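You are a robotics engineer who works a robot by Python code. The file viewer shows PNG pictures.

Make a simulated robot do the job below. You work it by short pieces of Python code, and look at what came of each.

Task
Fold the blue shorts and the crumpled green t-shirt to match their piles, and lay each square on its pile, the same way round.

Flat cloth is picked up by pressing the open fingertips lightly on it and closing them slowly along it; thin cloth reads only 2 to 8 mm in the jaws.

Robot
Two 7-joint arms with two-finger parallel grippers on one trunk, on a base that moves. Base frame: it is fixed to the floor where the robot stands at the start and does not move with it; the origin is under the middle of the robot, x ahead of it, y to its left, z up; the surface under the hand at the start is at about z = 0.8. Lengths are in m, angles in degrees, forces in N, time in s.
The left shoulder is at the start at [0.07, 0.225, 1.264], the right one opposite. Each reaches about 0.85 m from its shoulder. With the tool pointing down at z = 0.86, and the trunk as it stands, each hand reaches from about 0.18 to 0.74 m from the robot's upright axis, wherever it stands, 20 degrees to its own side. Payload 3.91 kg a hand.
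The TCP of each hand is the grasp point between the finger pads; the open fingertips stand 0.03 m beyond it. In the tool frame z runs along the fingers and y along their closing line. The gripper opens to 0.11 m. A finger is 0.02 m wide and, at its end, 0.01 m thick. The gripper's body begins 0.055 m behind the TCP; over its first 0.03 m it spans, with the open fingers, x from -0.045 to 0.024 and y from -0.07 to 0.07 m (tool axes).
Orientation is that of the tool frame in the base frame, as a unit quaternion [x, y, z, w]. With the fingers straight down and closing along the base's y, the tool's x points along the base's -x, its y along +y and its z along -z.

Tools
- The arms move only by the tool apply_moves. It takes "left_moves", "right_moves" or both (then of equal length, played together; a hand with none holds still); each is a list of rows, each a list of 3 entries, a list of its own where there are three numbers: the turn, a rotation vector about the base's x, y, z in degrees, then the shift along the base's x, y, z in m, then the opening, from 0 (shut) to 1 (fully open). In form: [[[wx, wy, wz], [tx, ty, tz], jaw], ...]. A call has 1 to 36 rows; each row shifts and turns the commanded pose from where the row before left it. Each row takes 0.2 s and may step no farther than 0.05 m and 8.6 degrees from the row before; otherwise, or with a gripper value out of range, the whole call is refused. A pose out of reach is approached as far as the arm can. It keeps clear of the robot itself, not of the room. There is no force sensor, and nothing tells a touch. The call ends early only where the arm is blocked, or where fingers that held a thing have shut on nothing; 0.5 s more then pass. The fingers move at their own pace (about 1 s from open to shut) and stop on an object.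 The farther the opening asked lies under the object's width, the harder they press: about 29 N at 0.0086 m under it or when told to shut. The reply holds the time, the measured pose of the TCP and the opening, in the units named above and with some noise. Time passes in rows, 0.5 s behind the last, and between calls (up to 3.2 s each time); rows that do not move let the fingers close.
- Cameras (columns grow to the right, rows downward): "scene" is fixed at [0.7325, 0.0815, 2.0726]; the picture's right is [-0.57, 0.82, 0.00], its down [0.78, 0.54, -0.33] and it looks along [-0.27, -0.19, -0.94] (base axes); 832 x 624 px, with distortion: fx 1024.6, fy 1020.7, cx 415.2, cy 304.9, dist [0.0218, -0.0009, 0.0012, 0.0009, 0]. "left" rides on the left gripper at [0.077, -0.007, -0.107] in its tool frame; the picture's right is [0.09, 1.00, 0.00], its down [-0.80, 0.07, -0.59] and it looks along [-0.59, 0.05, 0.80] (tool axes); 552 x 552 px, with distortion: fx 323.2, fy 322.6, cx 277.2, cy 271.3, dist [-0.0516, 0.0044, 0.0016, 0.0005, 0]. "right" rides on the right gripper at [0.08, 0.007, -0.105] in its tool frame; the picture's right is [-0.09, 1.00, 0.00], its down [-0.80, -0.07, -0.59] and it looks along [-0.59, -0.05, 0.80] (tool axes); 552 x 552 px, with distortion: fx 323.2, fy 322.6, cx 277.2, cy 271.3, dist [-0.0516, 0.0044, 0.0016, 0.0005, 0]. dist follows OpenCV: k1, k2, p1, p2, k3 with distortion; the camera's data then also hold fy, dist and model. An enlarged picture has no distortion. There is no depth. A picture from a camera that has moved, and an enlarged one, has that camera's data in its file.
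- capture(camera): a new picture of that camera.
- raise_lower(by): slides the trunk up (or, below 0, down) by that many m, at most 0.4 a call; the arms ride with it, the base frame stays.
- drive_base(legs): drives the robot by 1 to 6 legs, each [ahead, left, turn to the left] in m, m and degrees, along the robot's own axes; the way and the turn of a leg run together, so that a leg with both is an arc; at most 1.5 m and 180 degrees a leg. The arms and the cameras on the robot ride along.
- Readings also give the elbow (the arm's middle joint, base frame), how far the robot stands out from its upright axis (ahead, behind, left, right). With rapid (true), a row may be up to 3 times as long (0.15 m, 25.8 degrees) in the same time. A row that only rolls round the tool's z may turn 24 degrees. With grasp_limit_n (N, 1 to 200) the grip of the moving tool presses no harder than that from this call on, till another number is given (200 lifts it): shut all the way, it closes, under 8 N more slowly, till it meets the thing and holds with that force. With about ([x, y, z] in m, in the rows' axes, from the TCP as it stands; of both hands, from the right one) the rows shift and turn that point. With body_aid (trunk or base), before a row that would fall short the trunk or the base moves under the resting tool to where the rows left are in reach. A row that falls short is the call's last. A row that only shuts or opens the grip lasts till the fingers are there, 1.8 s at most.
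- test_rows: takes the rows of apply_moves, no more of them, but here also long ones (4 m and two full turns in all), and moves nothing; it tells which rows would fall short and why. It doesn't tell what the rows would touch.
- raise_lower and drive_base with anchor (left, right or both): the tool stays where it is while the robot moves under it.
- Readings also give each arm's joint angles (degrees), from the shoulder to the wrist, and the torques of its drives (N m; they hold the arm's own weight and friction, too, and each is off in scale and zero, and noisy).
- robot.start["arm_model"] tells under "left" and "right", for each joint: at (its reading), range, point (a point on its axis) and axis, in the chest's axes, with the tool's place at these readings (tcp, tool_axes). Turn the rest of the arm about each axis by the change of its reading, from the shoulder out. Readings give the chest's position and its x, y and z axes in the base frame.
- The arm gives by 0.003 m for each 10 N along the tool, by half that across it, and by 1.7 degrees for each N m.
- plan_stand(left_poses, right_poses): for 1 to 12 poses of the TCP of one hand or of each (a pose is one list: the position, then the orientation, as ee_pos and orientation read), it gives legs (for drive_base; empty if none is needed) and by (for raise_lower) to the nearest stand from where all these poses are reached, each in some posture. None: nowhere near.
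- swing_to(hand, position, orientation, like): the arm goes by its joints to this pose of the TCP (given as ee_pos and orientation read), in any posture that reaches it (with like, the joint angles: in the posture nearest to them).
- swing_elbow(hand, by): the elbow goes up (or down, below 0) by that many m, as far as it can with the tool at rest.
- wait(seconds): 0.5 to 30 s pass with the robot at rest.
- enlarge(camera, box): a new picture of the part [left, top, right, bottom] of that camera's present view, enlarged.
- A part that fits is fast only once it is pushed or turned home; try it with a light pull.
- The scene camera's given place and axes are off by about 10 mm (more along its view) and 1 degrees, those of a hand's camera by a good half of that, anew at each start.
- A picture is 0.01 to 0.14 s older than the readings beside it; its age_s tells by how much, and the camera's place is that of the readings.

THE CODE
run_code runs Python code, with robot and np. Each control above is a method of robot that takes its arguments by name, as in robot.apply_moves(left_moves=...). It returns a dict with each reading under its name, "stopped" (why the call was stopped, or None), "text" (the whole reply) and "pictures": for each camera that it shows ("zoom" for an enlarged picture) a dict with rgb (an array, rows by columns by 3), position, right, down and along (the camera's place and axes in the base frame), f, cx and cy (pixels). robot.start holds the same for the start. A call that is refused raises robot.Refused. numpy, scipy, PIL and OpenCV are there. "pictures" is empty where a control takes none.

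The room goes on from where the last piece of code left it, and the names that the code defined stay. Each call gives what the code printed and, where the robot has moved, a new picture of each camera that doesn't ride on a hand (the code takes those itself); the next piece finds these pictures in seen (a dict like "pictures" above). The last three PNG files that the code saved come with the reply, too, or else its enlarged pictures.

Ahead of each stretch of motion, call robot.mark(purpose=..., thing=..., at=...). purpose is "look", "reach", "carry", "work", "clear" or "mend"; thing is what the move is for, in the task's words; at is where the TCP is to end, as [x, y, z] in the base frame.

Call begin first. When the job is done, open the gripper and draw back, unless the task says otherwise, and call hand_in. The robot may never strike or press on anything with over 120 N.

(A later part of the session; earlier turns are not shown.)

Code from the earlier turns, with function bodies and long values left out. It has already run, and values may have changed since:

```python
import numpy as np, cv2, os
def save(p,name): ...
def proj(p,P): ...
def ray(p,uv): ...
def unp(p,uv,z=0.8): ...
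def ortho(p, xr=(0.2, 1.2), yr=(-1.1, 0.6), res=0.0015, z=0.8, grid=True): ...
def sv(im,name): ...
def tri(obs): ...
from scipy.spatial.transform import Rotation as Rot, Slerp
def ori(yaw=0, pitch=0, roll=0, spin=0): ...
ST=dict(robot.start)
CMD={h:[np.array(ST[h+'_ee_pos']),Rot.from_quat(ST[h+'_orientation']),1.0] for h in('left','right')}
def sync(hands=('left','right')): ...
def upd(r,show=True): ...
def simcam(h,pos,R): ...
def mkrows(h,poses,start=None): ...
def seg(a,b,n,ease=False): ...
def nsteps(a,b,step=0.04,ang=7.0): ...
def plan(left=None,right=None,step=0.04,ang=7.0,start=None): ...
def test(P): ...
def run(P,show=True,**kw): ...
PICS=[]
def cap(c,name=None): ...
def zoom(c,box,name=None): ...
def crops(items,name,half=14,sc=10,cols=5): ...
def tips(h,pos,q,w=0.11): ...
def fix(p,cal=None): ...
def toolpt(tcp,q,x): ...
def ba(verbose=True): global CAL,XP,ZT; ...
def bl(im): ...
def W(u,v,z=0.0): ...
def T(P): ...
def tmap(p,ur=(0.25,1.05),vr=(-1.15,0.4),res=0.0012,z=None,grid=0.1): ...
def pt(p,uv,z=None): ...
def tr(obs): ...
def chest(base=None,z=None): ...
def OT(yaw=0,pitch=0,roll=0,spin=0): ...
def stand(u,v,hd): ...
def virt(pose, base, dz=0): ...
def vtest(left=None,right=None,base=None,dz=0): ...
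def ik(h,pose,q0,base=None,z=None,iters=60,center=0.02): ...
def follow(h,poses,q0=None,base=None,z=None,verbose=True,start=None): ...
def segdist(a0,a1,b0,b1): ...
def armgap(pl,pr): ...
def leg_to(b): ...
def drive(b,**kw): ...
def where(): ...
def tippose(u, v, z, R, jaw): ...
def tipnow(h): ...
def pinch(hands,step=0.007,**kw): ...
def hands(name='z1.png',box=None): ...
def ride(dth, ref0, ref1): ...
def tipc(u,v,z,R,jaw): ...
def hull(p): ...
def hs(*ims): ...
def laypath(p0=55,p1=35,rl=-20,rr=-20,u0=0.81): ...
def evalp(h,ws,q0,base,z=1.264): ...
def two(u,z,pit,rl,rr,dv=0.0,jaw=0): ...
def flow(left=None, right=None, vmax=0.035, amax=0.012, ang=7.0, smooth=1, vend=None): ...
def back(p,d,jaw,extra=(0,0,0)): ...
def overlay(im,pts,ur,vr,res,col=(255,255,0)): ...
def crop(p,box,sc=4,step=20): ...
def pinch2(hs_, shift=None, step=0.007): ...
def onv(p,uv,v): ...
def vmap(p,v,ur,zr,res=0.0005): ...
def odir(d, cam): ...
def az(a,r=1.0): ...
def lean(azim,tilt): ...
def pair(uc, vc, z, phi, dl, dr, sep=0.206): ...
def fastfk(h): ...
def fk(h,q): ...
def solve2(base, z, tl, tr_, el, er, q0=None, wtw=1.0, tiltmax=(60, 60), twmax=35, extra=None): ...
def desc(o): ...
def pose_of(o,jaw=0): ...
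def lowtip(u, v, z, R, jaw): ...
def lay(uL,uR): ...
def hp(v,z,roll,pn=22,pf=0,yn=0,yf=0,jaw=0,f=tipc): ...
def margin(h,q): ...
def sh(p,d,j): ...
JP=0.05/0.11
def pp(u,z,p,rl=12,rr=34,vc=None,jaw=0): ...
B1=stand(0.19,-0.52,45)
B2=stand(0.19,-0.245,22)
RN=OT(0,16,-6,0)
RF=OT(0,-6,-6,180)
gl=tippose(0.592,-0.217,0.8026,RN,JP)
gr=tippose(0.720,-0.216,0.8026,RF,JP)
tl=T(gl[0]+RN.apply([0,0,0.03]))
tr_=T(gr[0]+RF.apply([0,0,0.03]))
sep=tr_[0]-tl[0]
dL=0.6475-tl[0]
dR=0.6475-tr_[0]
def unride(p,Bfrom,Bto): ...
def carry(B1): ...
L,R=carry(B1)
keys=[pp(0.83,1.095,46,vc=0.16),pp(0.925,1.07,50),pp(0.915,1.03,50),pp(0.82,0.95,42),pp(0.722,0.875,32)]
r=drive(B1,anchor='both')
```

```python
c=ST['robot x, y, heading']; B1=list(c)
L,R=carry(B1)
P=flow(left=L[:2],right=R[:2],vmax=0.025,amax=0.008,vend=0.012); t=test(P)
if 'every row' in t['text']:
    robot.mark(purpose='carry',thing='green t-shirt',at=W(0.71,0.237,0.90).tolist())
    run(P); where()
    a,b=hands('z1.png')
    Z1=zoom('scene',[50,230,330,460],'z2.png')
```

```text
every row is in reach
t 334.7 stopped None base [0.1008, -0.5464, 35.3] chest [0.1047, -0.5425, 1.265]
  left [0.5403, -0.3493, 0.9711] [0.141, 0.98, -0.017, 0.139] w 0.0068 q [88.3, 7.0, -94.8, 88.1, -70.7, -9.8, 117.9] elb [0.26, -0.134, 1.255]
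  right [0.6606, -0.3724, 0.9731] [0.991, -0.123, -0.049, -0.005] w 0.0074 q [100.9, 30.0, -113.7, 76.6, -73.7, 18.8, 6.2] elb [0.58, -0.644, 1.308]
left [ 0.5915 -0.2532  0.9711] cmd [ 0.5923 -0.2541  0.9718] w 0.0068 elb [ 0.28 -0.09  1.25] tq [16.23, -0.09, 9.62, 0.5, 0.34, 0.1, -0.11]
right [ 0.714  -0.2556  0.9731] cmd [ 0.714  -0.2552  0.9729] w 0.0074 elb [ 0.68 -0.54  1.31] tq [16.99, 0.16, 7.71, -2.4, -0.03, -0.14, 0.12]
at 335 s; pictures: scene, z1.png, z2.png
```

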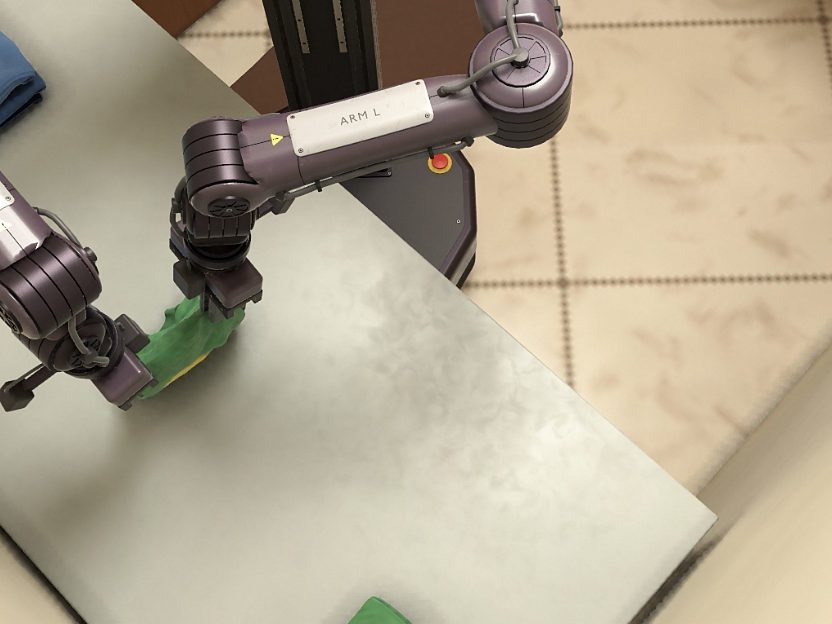

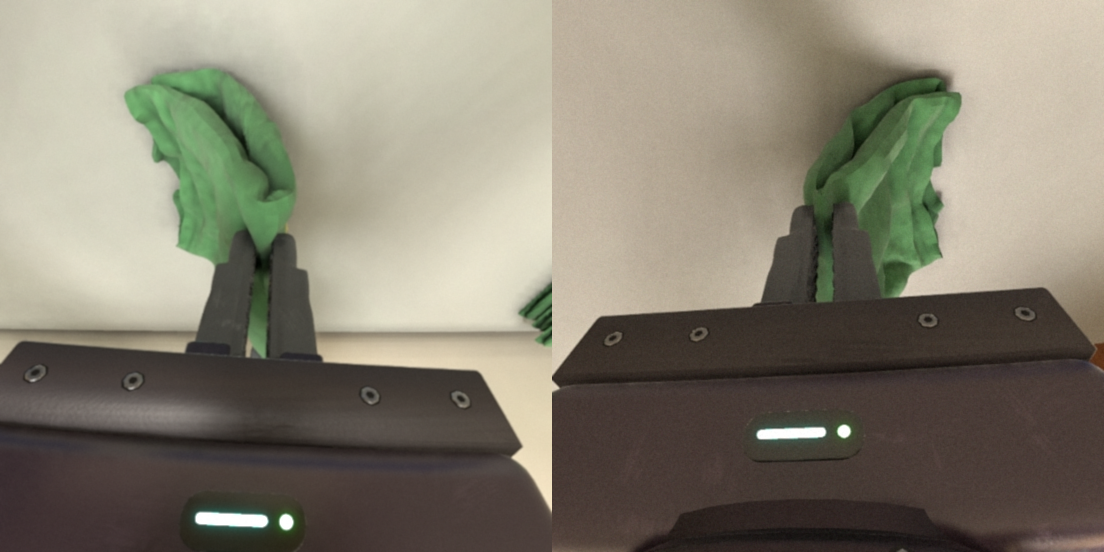

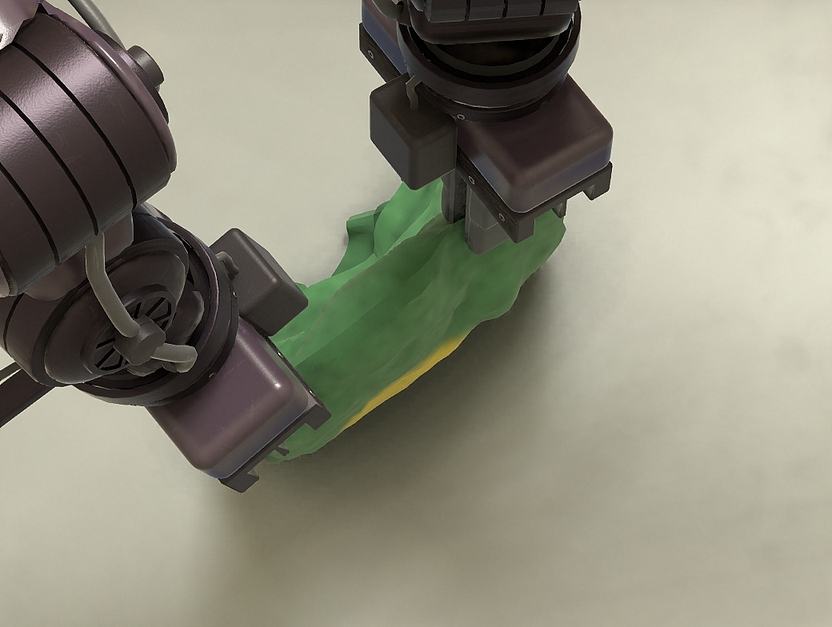

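```python
P=flow(left=L[2:],right=R[2:],vmax=0.032,amax=0.008,vend=0.006,ang=6); t=test(P); print(len(P['left']))
if 'every row' in t['text']:
    r=run(P); where()
    a,b=hands('z1.png')
    if not r['stopped'] and min(ST['left_width'],ST['right_width'])>0.003:
        r=drive(B2); where(); print(tipnow('left'),tipnow('right'))
        a,b=hands('z2.png')
```

```text
every row is in reach
19
t 340.0 stopped None base [0.1008, -0.5464, 35.3] chest [0.1039, -0.5403, 1.2639]
  left [0.6007, 0.0301, 1.1153] [0.536, 0.743, 0.364, 0.168] w 0.0063 q [111.2, 32.1, -117.6, 77.5, -41.8, -10.3, 29.8] elb [0.145, -0.059, 1.351]
  right [0.6322, -0.086, 1.1123] [0.763, -0.456, 0.02, -0.458] w 0.007 q [96.6, 13.2, -97.3, 75.2, -42.0, -26.8, 60.9] elb [0.555, -0.557, 1.296]
left [0.587  0.131  1.1153] cmd [0.587  0.1305 1.1154] w 0.0063 elb [ 0.15 -0.03  1.35] tq [18.61, -0.8, 8.66, -3.75, 1.04, -0.66, 0.02]
right [0.6376 0.0219 1.1123] cmd [0.6372 0.0205 1.1123] w 0.007 elb [ 0.64 -0.46  1.3 ] tq [18.74, 1.99, 9.68, -1.1, 1.17, -0.63, 0.13]
t 343.7 stopped None base [0.1432, -0.2718, 12.0] chest [0.1517, -0.2679, 1.2639]
  left [0.8332, 0.0599, 1.1148] [0.674, 0.62, 0.323, 0.237] w 0.0063 q [111.2, 32.1, -117.6, 77.6, -41.8, -10.3, 29.9] elb [0.379, 0.157, 1.351]
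  right [0.8162, -0.0593, 1.112] [0.655, -0.6, 0.113, -0.445] w 0.0068 q [96.7, 13.2, -97.3, 75.3, -42.0, -26.8, 60.9] elb [0.559, -0.463, 1.296]
stand [ 0.187 -0.244  0.   ] 21.7 out [0.78, 0.26, 0.45, 0.34]
left [0.8112 0.1996 1.1148] cmd [0.8112 0.1996 1.1148] w 0.0063 elb [0.35 0.22 1.35] tq [19.44, -0.31, 8.95, -3.51, 1.01, -0.7, 0.03]
right [0.8145 0.0792 1.112 ] cmd [0.8145 0.0792 1.112 ] w 0.0068 elb [ 0.63 -0.36  1.3 ] tq [18.72, 1.37, 9.75, -1.09, 1.13, -0.73, 0.13]
[0.8336 0.1969 1.0932] [0.836  0.0884 1.0912]
at 344 s; pictures: scene, z1.png, z2.png
```

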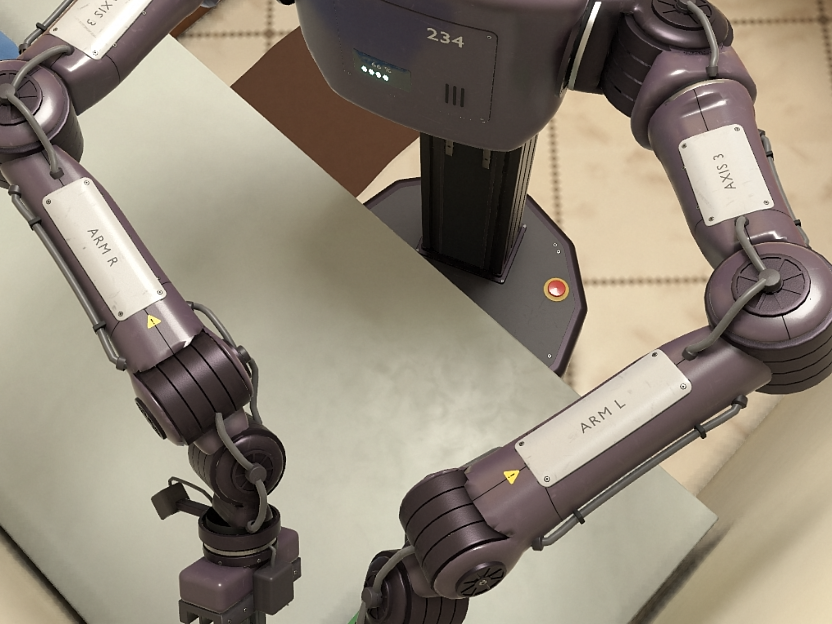

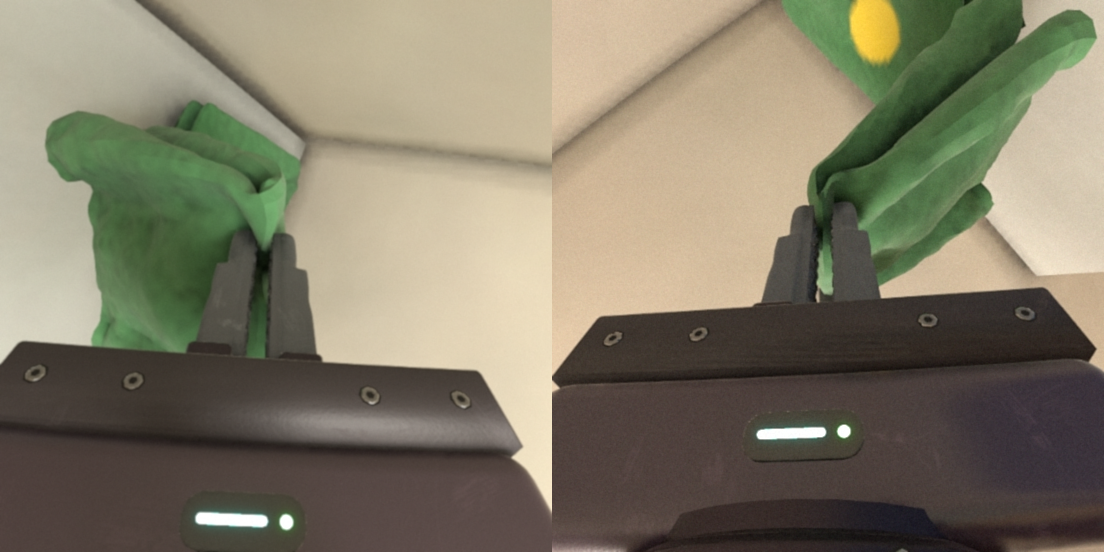

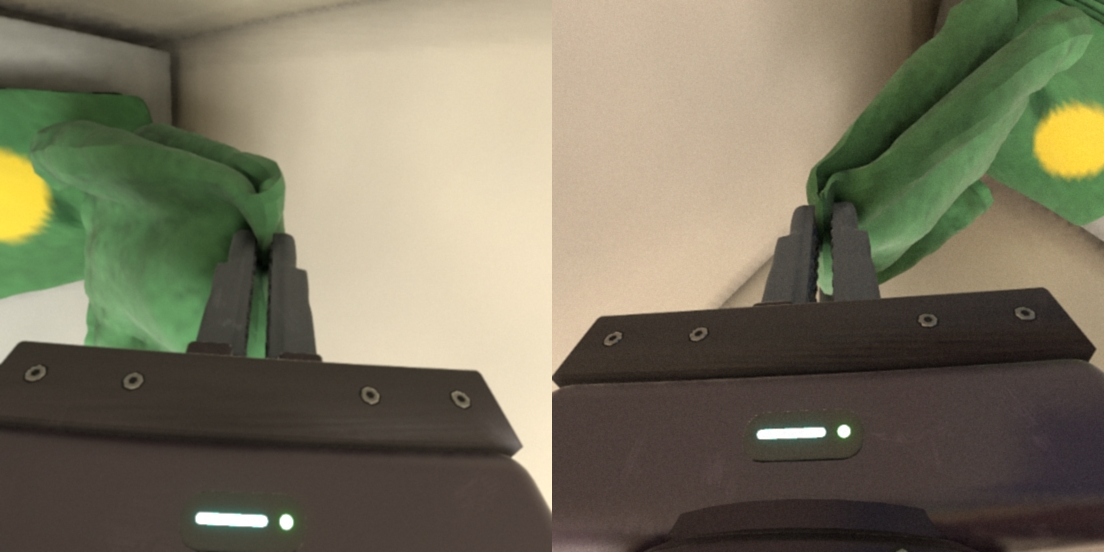

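```python
sv(hs(crop(a,(0,60,300,360),2.5),crop(b,(252,0,552,300),2.5)),'z1.png')
print('hem L',tr([(a,(33,150)),(b,(437,192))]))
print('print',tr([(a,(5,197)),(b,(517,141))]))
print(pt(a,[(148,100),(100,93),(0,90),(0,297),(80,287),(173,52)],0.855)); print(pt(a,[(170,52),(60,20)],0.80))
print(pt(b,[(517,141),(520,224),(552,210),(490,0),(552,20)],0.855))
for z in (0.88,0.90,0.92): print(z,pt(b,[(537,25),(440,0),(437,192)],z)[:,:2].tolist(),pt(a,[(33,150),(88,340),(150,127)],z)[:,:2].tolist())
```

```text
hem L (array([0.7861, 0.2355, 0.9128]), [[10.2, -0.6], [6.1, 2.5]])
print (array([0.7643, 0.1924, 0.855 ]), [[0.6, -0.1], [0.5, 0.2]])
[[0.8978 0.2779 0.855 ]
 [0.8513 0.2795 0.855 ]
 [0.7755 0.2747 0.855 ]
 [0.742  0.1036 0.855 ]
 [0.8091 0.0929 0.855 ]
 [0.9272 0.3258 0.855 ]]
[[0.9556 0.3354 0.8   ]
 [0.8406 0.3423 0.8   ]]
[[0.7648 0.1926 0.855 ]
 [0.7048 0.2775 0.855 ]
 [0.6967 0.2378 0.855 ]
 [0.8426 0.1034 0.855 ]
 [0.7984 0.0992 0.855 ]]
0.88 [[0.802, 0.0922], [0.8692, 0.1024], [0.7956, 0.2781]] [[0.7859, 0.2322], [0.8011, 0.043], [0.8859, 0.253]]
0.9 [[0.7996, 0.0816], [0.8616, 0.091], [0.7936, 0.2532]] [[0.7821, 0.234], [0.7963, 0.0567], [0.8758, 0.2535]]
0.92 [[0.7971, 0.0709], [0.8541, 0.0795], [0.7917, 0.2284]] [[0.7783, 0.2358], [0.7915, 0.0705], [0.8657, 0.2541]]
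at 344 s; pictures: z1.png
```

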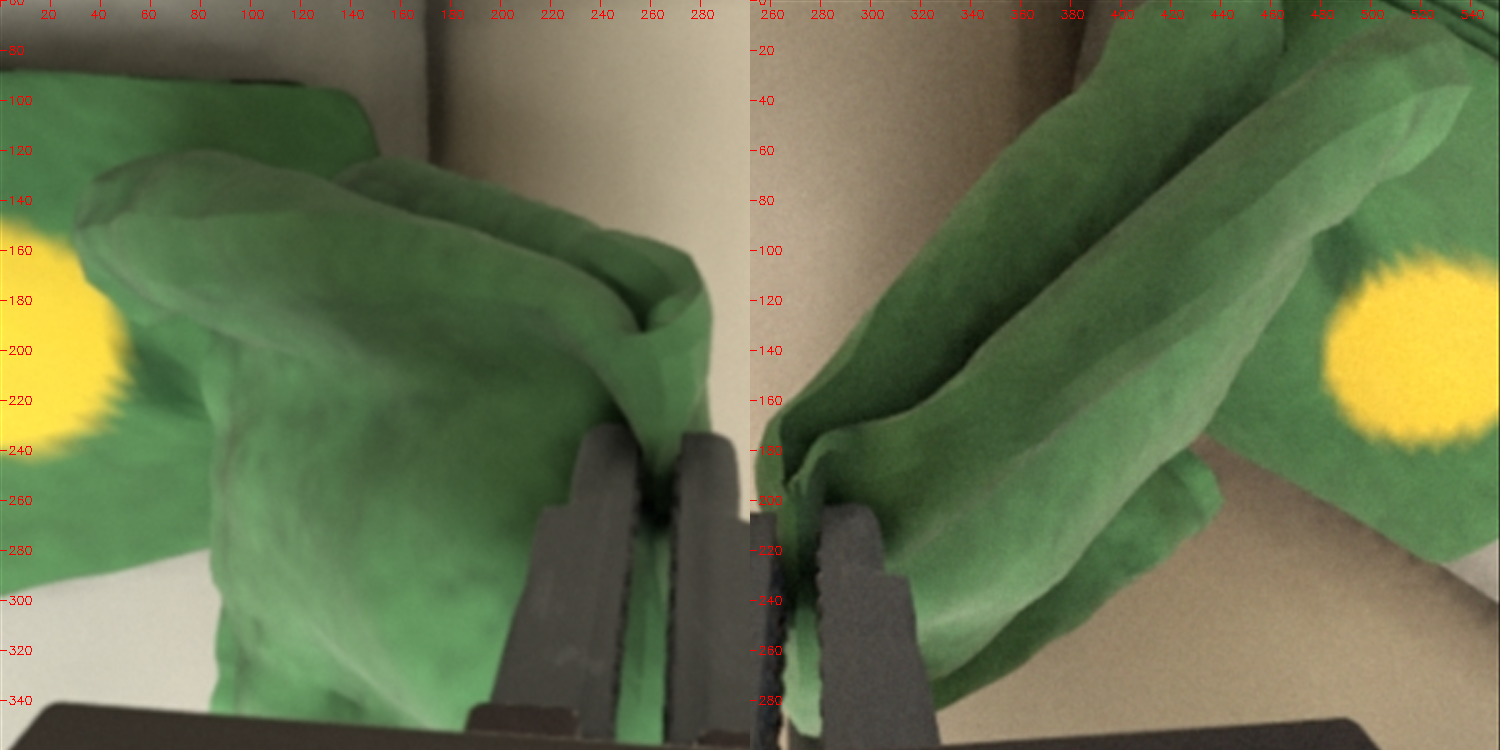

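```python
VC=0.192; CMD['left'][2]=0; CMD['right'][2]=0
K1=[pp(0.89,1.085,49),pp(0.922,1.062,50),pp(0.922,1.036,50)]
K2=[pp(0.88,1.031,49),pp(0.835,1.020,47)]
P=flow(left=[k[0] for k in K1],right=[k[1] for k in K1],vmax=0.022,amax=0.007,vend=0.005)
kl,kr=list(CMD['left']),list(CMD['right']); CMD['left'],CMD['right']=list(K1[-1][0]),list(K1[-1][1])
P2=flow(left=[k[0] for k in K2],right=[k[1] for k in K2],vmax=0.022,amax=0.012,vend=0.01); CMD['left'],CMD['right']=kl,kr
P={h:P[h]+P2[h] for h in P}; t=test(P)
if 'every row' in t['text']:
    robot.mark(purpose='carry',thing='green t-shirt',at=pp(0.716,0.88,32)[0][0].tolist())
    run(P); where()
    a,b=hands('z1.png')
```

```text
every row is in reach
t 349.3 stopped None base [0.1431, -0.2718, 12.0] chest [0.1514, -0.268, 1.2632]
  left [0.8413, 0.091, 1.0401] [0.67, 0.619, 0.329, 0.244] w 0.0063 q [102.6, 33.6, -120.1, 73.3, -31.1, -12.4, 24.6] elb [0.384, 0.165, 1.31]
  right [0.8239, -0.0282, 1.0368] [0.656, -0.594, 0.117, -0.451] w 0.0068 q [88.4, 6.3, -101.2, 65.4, -31.2, -28.8, 54.3] elb [0.557, -0.427, 1.251]
left [0.8139 0.2316 1.0401] cmd [0.8135 0.2326 1.04  ] w 0.0063 elb [0.35 0.23 1.31] tq [18.77, -0.77, 8.68, -3.66, 1.09, -0.5, -0.02]
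right [0.8168 0.1112 1.0368] cmd [0.8168 0.1117 1.037 ] w 0.0068 elb [ 0.62 -0.33  1.25] tq [19.45, 1.16, 8.43, -0.79, 1.24, -0.46, 0.12]
at 350 s; pictures: scene, z1.png
```

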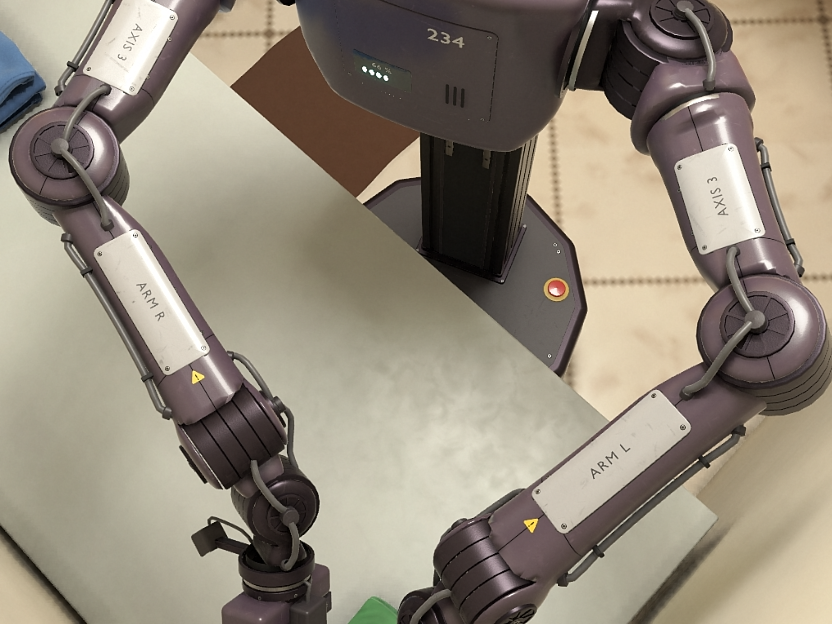

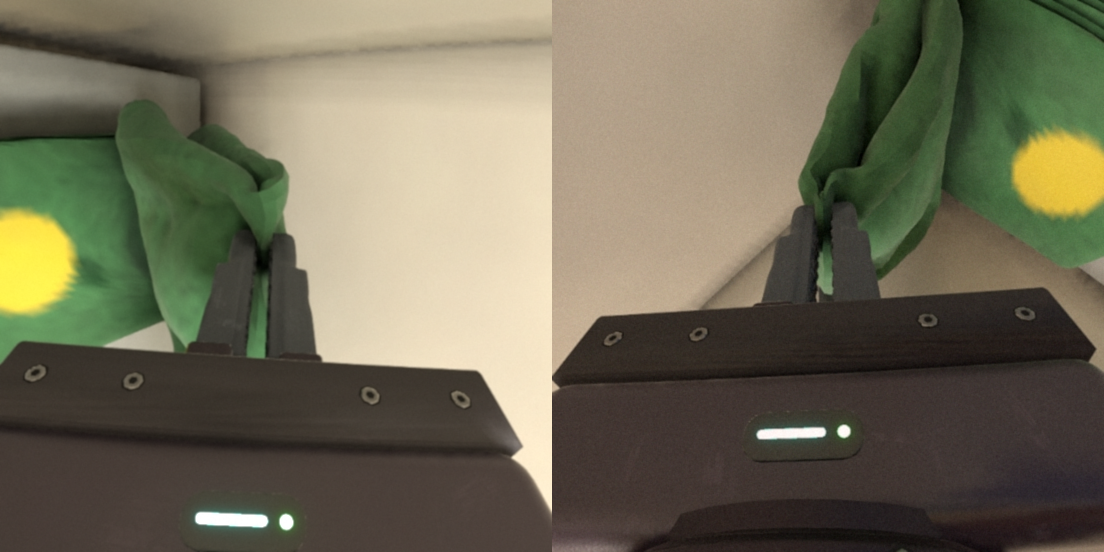

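```python
Zl=zoom('left',[40,60,340,360]); Zr=zoom('right',[240,0,540,300]); sv(hs(Zl['rgb'],Zr['rgb']),'z1.png')
for z in (0.856,0.87): print(z,pt(a,[(140,100),(120,112),(116,136),(135,200),(157,300),(172,335),(215,124)],z)[:,:2].tolist(),pt(b,[(410,20),(402,90),(392,190),(330,0)],z)[:,:2].tolist())
sv(hs(tmap(a,(0.68,0.96),(0.06,0.34),0.0005,z=0.856,grid=0.02*2),tmap(b,(0.68,0.96),(0.06,0.34),0.0005,z=0.856,grid=0.04)),'z2.png')
```

```text
0.856 [[0.8592, 0.3066], [0.8428, 0.2968], [0.8382, 0.2797], [0.8493, 0.2293], [0.8628, 0.1281], [0.877, 0.0794], [0.9322, 0.2934]] [[0.8705, 0.1244], [0.8605, 0.1731], [0.8348, 0.2847], [0.9367, 0.1364]]
0.87 [[0.8522, 0.306], [0.8366, 0.2967], [0.8323, 0.2804], [0.8428, 0.2327], [0.8556, 0.1369], [0.869, 0.0907], [0.9213, 0.2934]] [[0.8639, 0.1151], [0.8546, 0.1605], [0.8307, 0.2646], [0.9257, 0.1262]]
at 350 s; pictures: z1.png, z2.png
```

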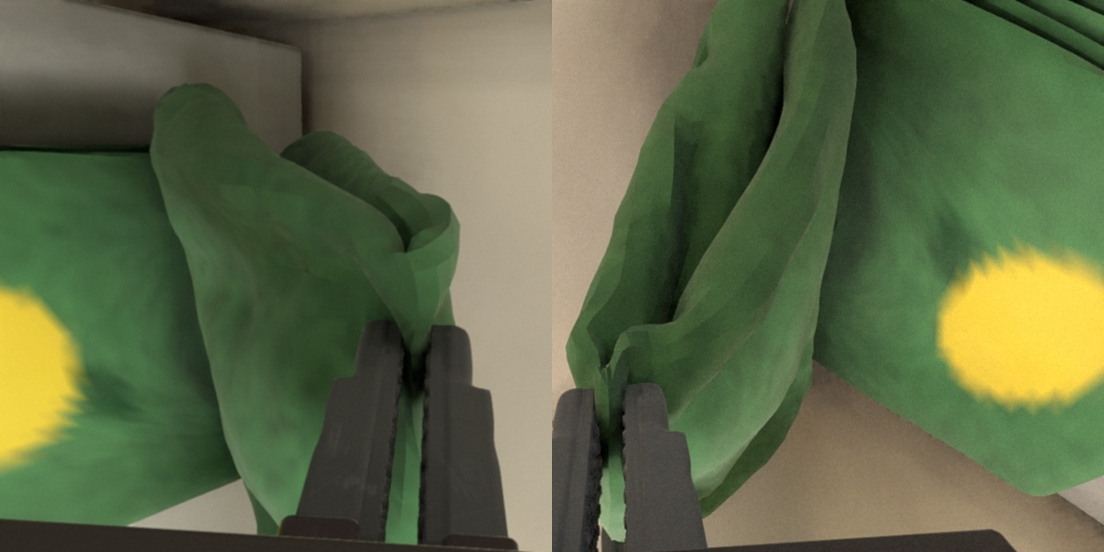

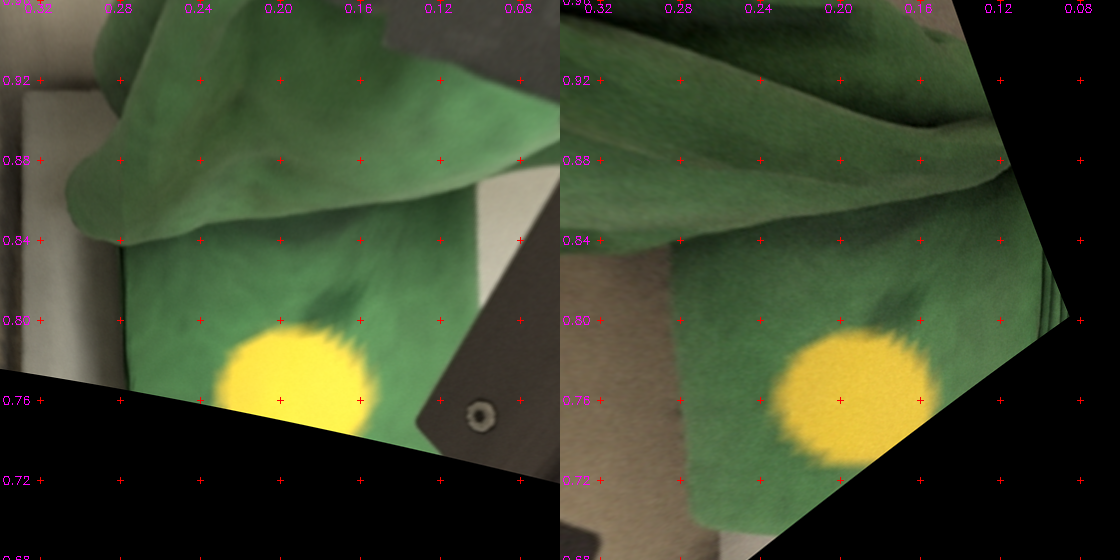

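```python
VC=0.189
K=[pp(0.79,1.000,44),pp(0.748,0.962,40),pp(0.722,0.92,36),pp(0.714,0.888,34)]
P=flow(left=[k[0] for k in K],right=[k[1] for k in K],vmax=0.022,amax=0.01,vend=0.006); t=test(P)
fl=follow('left',[k[0] for k in K])
if 'every row' in t['text']:
    run(P); where(); print(tipnow('left'),tipnow('right'))
    a,b=hands('z1.png')
    sv(hs(tmap(a,(0.64,0.96),(0.04,0.36),0.0006,z=0.88,grid=0.02*2),tmap(b,(0.64,0.96),(0.04,0.36),0.0006,z=0.88,grid=0.04)),'z2.png')
```

```text
every row is in reach
   left [0.77 0.23 1.02] err 0.000 0.0 worst 0.000 [ 103.   38. -121.   81.  -34.  -15.   25.] elb [0.33 0.25 1.31] j5 [0.59 0.19 1.21]
   left [0.73 0.23 0.98] err 0.000 0.0 worst 0.000 [ 102.   43. -122.   87.  -35.  -18.   24.] elb [0.31 0.26 1.3 ] j5 [0.57 0.2  1.19]
   left [0.7  0.23 0.94] err 0.000 0.0 worst 0.000 [  98.   43. -123.   88.  -35.  -18.   24.] elb [0.31 0.26 1.28] j5 [0.56 0.2  1.16]
   left [0.7  0.23 0.91] err 0.000 0.0 worst 0.000 [  95.   42. -123.   86.  -34.  -19.   23.] elb [0.32 0.26 1.27] j5 [0.56 0.2  1.13]
t 352.4 stopped None base [0.1431, -0.2718, 12.0] chest [0.1504, -0.2676, 1.2638]
  left [0.7258, 0.1081, 0.9127] [0.708, 0.636, 0.264, 0.158] w 0.0063 q [95.3, 43.0, -123.3, 86.7, -33.4, -18.8, 22.5] elb [0.352, 0.2, 1.274]
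  right [0.7078, -0.011, 0.9088] [0.655, -0.644, 0.034, -0.393] w 0.0068 q [77.0, 4.4, -104.9, 72.6, -28.9, -33.9, 63.7] elb [0.546, -0.419, 1.192]
left [0.6972 0.229  0.9127] cmd [0.6976 0.2296 0.9123] w 0.0063 elb [0.31 0.26 1.27] tq [17.32, 0.26, 8.02, -1.52, 0.8, -0.4, -0.05]
right [0.6995 0.1086 0.9088] cmd [0.7001 0.1087 0.9086] w 0.0068 elb [ 0.61 -0.32  1.19] tq [16.17, -0.68, 8.06, 1.59, 1.04, -0.37, 0.13]
[0.7146 0.2264 0.8868] [0.7162 0.1178 0.884 ]
at 353 s; pictures: scene, z1.png, z2.png
```

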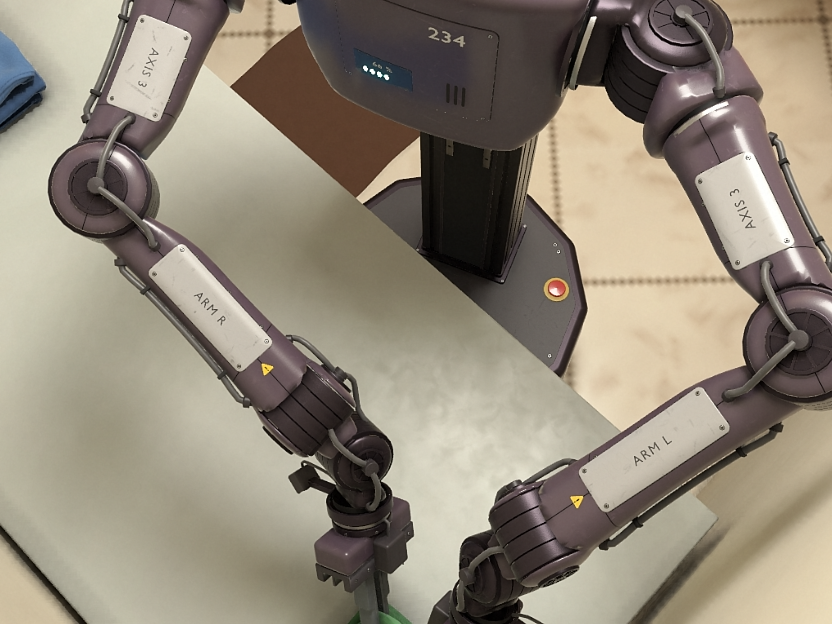

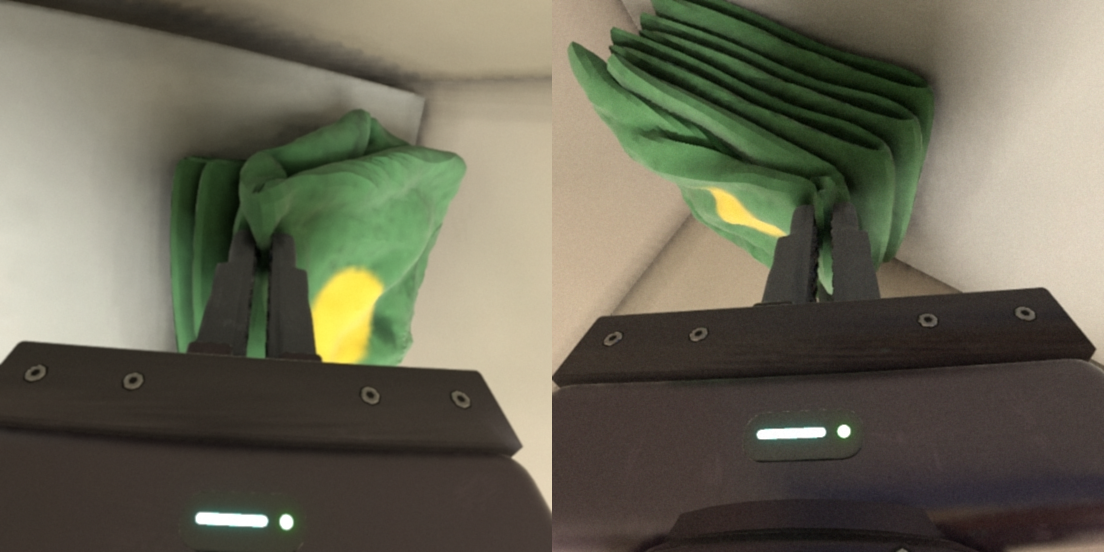

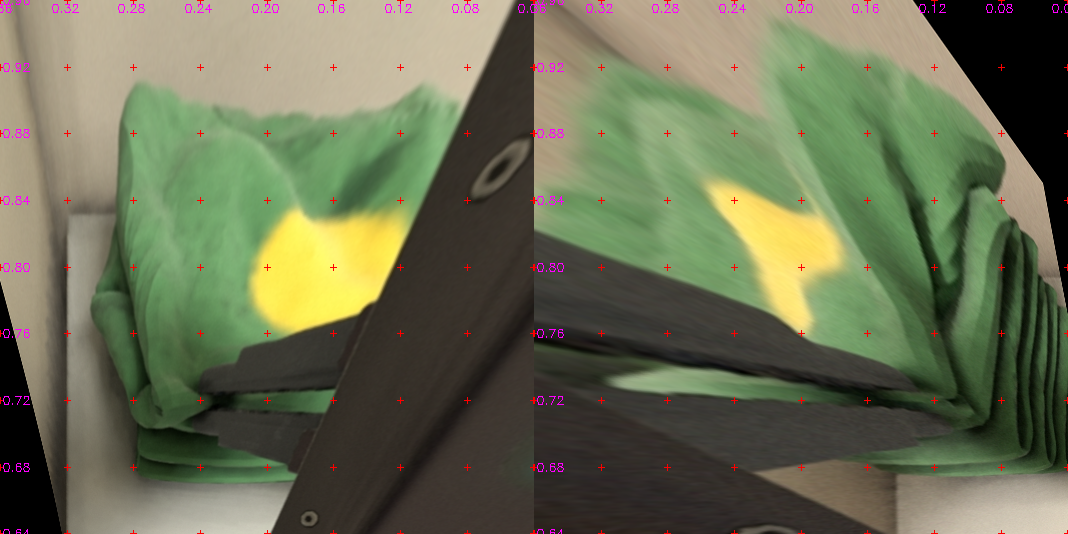

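```python
Zl=zoom('left',[220,90,490,360],'z1.png'); Zr=zoom('right',[0,0,300,300],'z2.png')
Zl2=zoom('left',[290,90,410,210],'z3.png')
```

```text
at 353 s; pictures: z1.png, z2.png, z3.png
```

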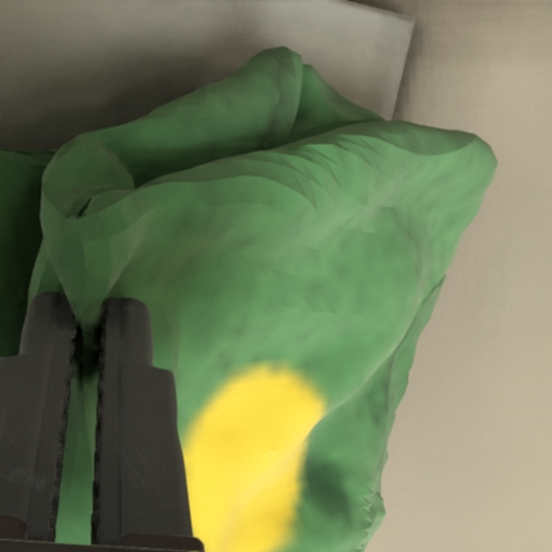

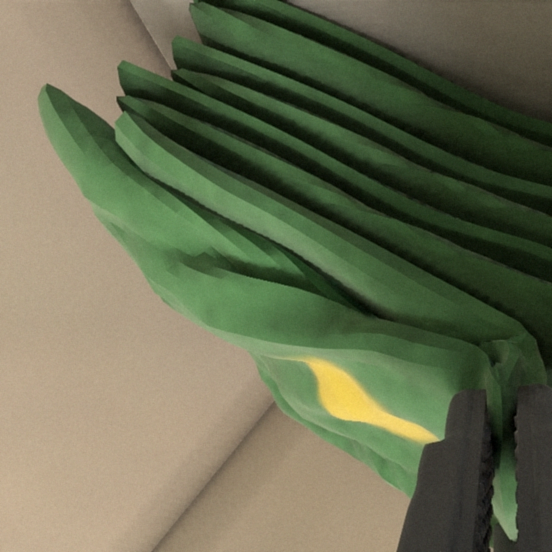

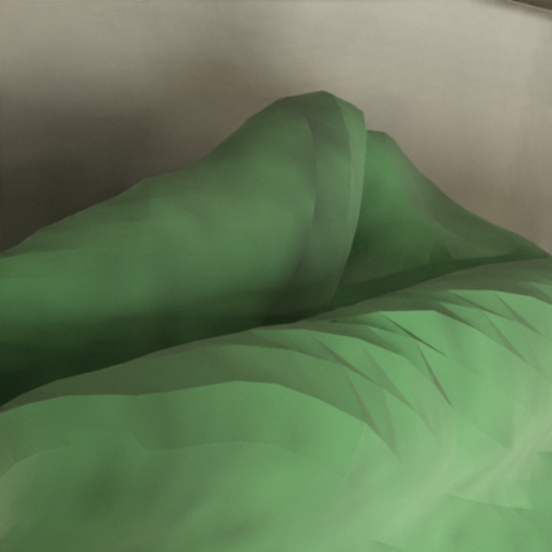

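```python
for z in (0.85,0.86,0.875): print(z,pt(Zl,[(282,47),(302,60),(310,66),(345,100),(385,120),(200,90),(130,122),(60,145)],z)[:,:2].round(3).tolist())
for z in (0.88,0.89,0.90,0.91): print(z,'L',pt(Zl,[(495,165),(400,122),(443,277),(384,510),(270,365),(326,410)],z)[:,:2].round(3).tolist(),'R',pt(Zr,[(45,85),(305,358),(335,415)],z)[:,:2].round(3).tolist())
print(onv(Zr,[(45,85),(120,120),(120,98),(121,63),(175,72),(177,38),(192,5),(500,338),(300,290),(300,225)],0.103))
print('far right corner',tr([(a,(412,345)),(b,(20,45))]))
```

```text
0.85 [[0.808, 0.309], [0.818, 0.306], [0.823, 0.305], [0.846, 0.296], [0.874, 0.29], [0.774, 0.294], [0.749, 0.283], [0.726, 0.276]]
0.86 [[0.797, 0.308], [0.807, 0.305], [0.811, 0.304], [0.833, 0.295], [0.859, 0.29], [0.766, 0.294], [0.742, 0.284], [0.72, 0.277]]
0.875 [[0.78, 0.306], [0.79, 0.304], [0.794, 0.303], [0.813, 0.295], [0.836, 0.29], [0.752, 0.294], [0.731, 0.285], [0.711, 0.279]]
0.88 L [[0.91, 0.277], [0.837, 0.29], [0.896, 0.232], [0.908, 0.109], [0.796, 0.209], [0.836, 0.183]] R [[0.865, 0.078], [0.829, 0.186], [0.844, 0.252]]
0.89 L [[0.889, 0.278], [0.822, 0.29], [0.876, 0.237], [0.887, 0.123], [0.784, 0.215], [0.821, 0.191]] R [[0.835, 0.064], [0.804, 0.156], [0.817, 0.212]]
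0.9 L [[0.868, 0.28], [0.806, 0.29], [0.856, 0.241], [0.866, 0.137], [0.771, 0.222], [0.805, 0.199]] R [[0.805, 0.05], [0.779, 0.125], [0.79, 0.172]]
0.91 L [[0.847, 0.281], [0.79, 0.29], [0.836, 0.246], [0.845, 0.151], [0.759, 0.228], [0.79, 0.207]] R [[0.774, 0.035], [0.754, 0.094], [0.762, 0.131]]
[[0.9172 0.103  0.8629]
 [0.8779 0.103  0.8635]
 [0.886  0.103  0.8556]
 [0.8991 0.103  0.8421]
 [0.8768 0.103  0.837 ]
 [0.8891 0.103  0.8229]
 [0.897  0.103  0.8062]
 [0.7183 0.103  0.8769]
 [0.7769 0.103  0.8901]
 [0.792  0.103  0.8712]]
far right corner (array([0.9125, 0.1002, 0.8722]), [[-5.9, -3.0], [-9.9, 4.1]])
at 353 s; pictures: none, as the robot has not moved
```

```python
print(ST['stands out'] if 'stands out' in ST else None)
for o in [(0,34,12),(-8,30,9),(-12,26,8),(-15,24,8),(-20,20,8)]:
    g=tipc(0.696,VC+dL-0.003,0.905,OT(o[0],o[1],o[2],-90),0)
    f=follow('left',[g],verbose=False)[0]; d=T(g[1].apply([0,0,1])); x=T(g[1].apply([1,0,0]))
    print(o,'elb',T(f[1][3]).round(3),'hull v',hull(g)[:,1].max().round(3),'dir',d.round(2),'x',x.round(2),f[0].round())
# wall: foot of the left wall is hidden; its corner with the back wall from two views
pa=[p for p in PICS if p['cam']=='left'][-3:]
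print('corner',tr([(pa[0],(176,40)),(pa[1],(203,66))]),tr([(pa[0],(176,40)),(pa[2],(425,82))]),tr([(pa[1],(203,66)),(pa[2],(425,82))]))
```

```text
[0.68, 0.26, 0.5, 0.3]
(0, 34, 12) elb [0.298 0.269 1.279] hull v 0.308 dir [ 0.55  0.21 -0.81] x [-0.12  0.98  0.17] [  97.   46. -122.   91.  -36.  -20.   23.]
(-8, 30, 9) elb [0.297 0.269 1.284] hull v 0.327 dir [ 0.51  0.09 -0.86] x [0.06 0.99 0.14] [  99.   46. -123.   87.  -36.   -8.   14.]
(-12, 26, 8) elb [0.307 0.264 1.287] hull v 0.333 dir [ 0.45  0.05 -0.89] x [0.15 0.98 0.13] [  99.   44. -123.   83.  -40.   -2.    9.]
(-15, 24, 8) elb [0.313 0.26  1.29 ] hull v 0.335 dir [ 0.43  0.03 -0.9 ] x [0.2  0.97 0.13] [ 100.   43. -123.   82.  -41.    1.    7.]
(-20, 20, 8) elb [0.326 0.252 1.292] hull v 0.337 dir [ 0.37  0.01 -0.93] x [0.29 0.95 0.13] [ 100.   40. -124.   78.  -44.    5.    2.]
corner (array([0.9822, 0.3554, 0.7683]), [[-0.4, 0.7], [0.4, -0.8]]) (array([0.9748, 0.3536, 0.7816]), [[0.0, -0.2], [-0.1, 0.2]]) (array([0.9692, 0.3522, 0.7854]), [[-0.0, -0.6], [-0.1, 0.6]])
at 353 s; pictures: none, as the robot has not moved
```

```python
gl=tipc(0.696,VC+dL-0.001,0.903,OT(-11,23,10,-90),0); gr=tipc(0.705,VC+dR-0.001,0.896,OT(-8,25,32,90),0)
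f=follow('left',[gl]); print(hull(gl)[:,1].max(), T(f[0][1][3]))
P=flow(left=[gl],right=[gr],vmax=0.012,amax=0.008,ang=4); t=test(P)
if 'every row' in t['text'] and hull(gl)[:,1].max()<0.332:
    run(P); where(); print(tipnow('left'),tipnow('right'))
    a2,b2=hands('z1.png')
    Zl=zoom('left',[200,40,480,320],'z2.png')
```

```text
left [0.68 0.23 0.93] err 0.000 0.0 worst 0.000 [  99.   41. -123.   82.  -44.   -4.   12.] elb [0.32 0.26 1.29] j5 [0.58 0.21 1.17]
0.3280476929576085 [0.31989249 0.25652664 1.28867922]
every row is in reach
t 354.2 stopped None base [0.1431, -0.2718, 12.0] chest [0.1507, -0.2677, 1.2627]
  left [0.7127, 0.112, 0.9304] [0.792, 0.57, 0.184, 0.115] w 0.0061 q [98.7, 42.7, -121.1, 83.4, -44.6, -5.0, 11.1] elb [0.352, 0.199, 1.288]
  right [0.7005, -0.0091, 0.919] [-0.604, 0.722, -0.01, 0.338] w 0.0068 q [75.0, 1.8, -95.2, 69.0, -43.1, -34.6, 73.9] elb [0.541, -0.406, 1.183]
left [0.6836 0.2306 0.9304] cmd [0.6837 0.2319 0.9302] w 0.0061 elb [0.31 0.26 1.29] tq [16.68, 0.31, 8.43, -1.9, 0.67, -0.19, -0.07]
right [0.692  0.1092 0.919 ] cmd [0.6921 0.1102 0.9191] w 0.0068 elb [ 0.6  -0.31  1.18] tq [16.77, -2.07, 8.39, 2.18, 1.0, -0.37, 0.11]
[0.6949 0.2248 0.9018] [0.7057 0.1155 0.8916]
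at 356 s; pictures: scene, z1.png, z2.png
```

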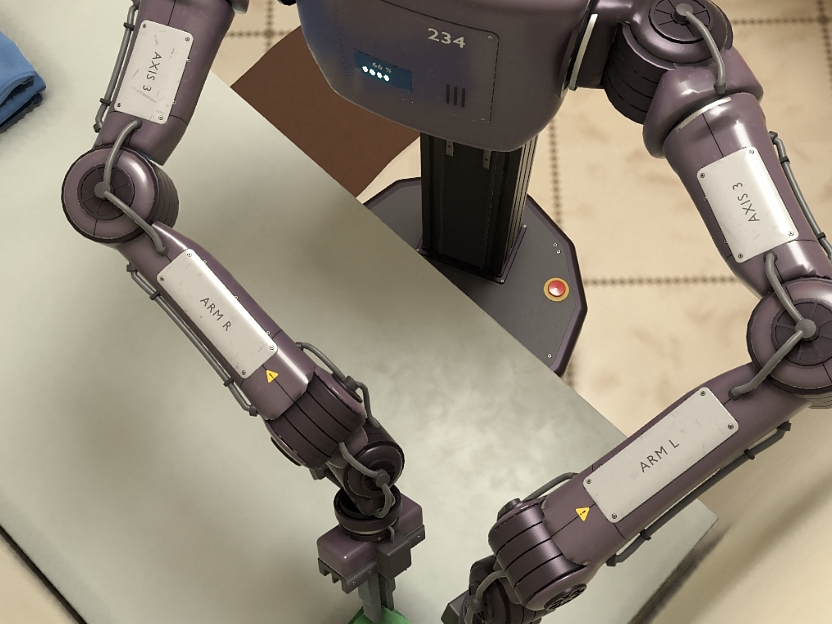

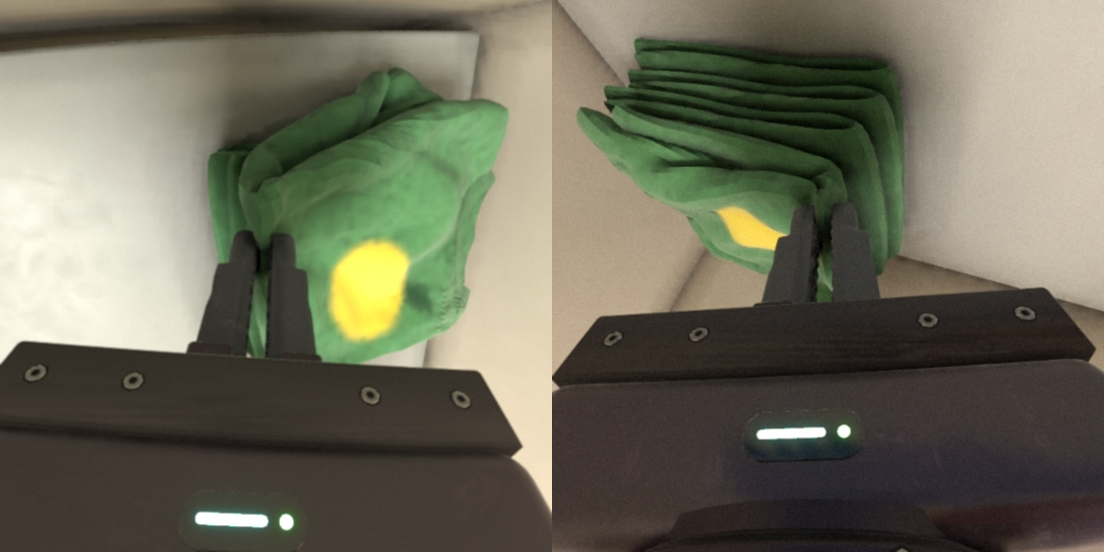

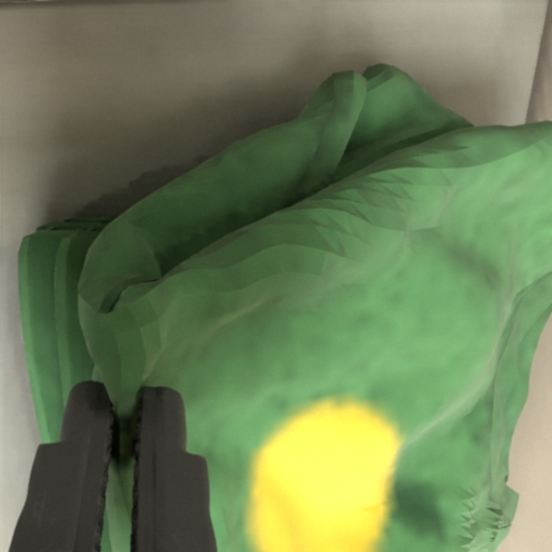

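```python
Zl3=zoom('left',[335,50,455,170],'z1.png')
print('kink',tr([(Zl2,(322,92)),(Zl,(345,71))]),'second',tr([(Zl2,(378,131)),(Zl,(382,65))]))
print('top far left',tr([(a,(465,165)),(a2,(507,113))]))
for z in (0.85,0.86,0.875): print(z,pt(Zl,[(345,71),(382,65),(430,100),(470,125),(300,118),(200,165),(100,240),(310,190)],z)[:,:2].round(3).tolist())
sv(hs(tmap(a,(0.64,0.96),(0.04,0.36),0.0006,z=0.86,grid=0.02*2),tmap(a2,(0.64,0.96),(0.04,0.36),0.0006,z=0.86,grid=0.04)),'z2.png')
print('print',tr([(a2,(370,290)),(b2,(207,228))]))
print(onv(b2,[(25,113),(62,110),(53,104),(52,88),(78,72),(85,42),(280,170),(308,125)],0.103))
```

```text
kink (array([0.7903, 0.3083, 0.8658]), [[-0.9, -6.1], [0.7, 2.7]]) second (array([0.8116, 0.3073, 0.8579]), [[-0.6, -20.3], [1.3, 9.4]])
top far left (array([0.8541, 0.2826, 0.9053]), [[-0.1, -0.6], [0.1, 0.7]])
0.85 [[0.803, 0.309], [0.818, 0.31], [0.84, 0.298], [0.862, 0.289], [0.786, 0.297], [0.749, 0.288], [0.713, 0.27], [0.791, 0.275]]
0.86 [[0.795, 0.309], [0.809, 0.31], [0.83, 0.299], [0.85, 0.29], [0.779, 0.298], [0.744, 0.288], [0.71, 0.272], [0.784, 0.277]]
0.875 [[0.783, 0.309], [0.796, 0.309], [0.815, 0.299], [0.834, 0.291], [0.768, 0.298], [0.736, 0.29], [0.705, 0.275], [0.772, 0.279]]
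print (array([0.7747, 0.1756, 0.8865]), [[-2.4, -0.7], [-2.2, 0.8]])
[[0.9047 0.103  0.8691]
 [0.8703 0.103  0.8623]
 [0.884  0.103  0.858 ]
 [0.8996 0.103  0.843 ]
 [0.8873 0.103  0.8249]
 [0.91   0.103  0.79  ]
 [0.7023 0.103  0.8795]
 [0.6997 0.103  0.8498]]
at 359 s; pictures: z1.png, z2.png
```

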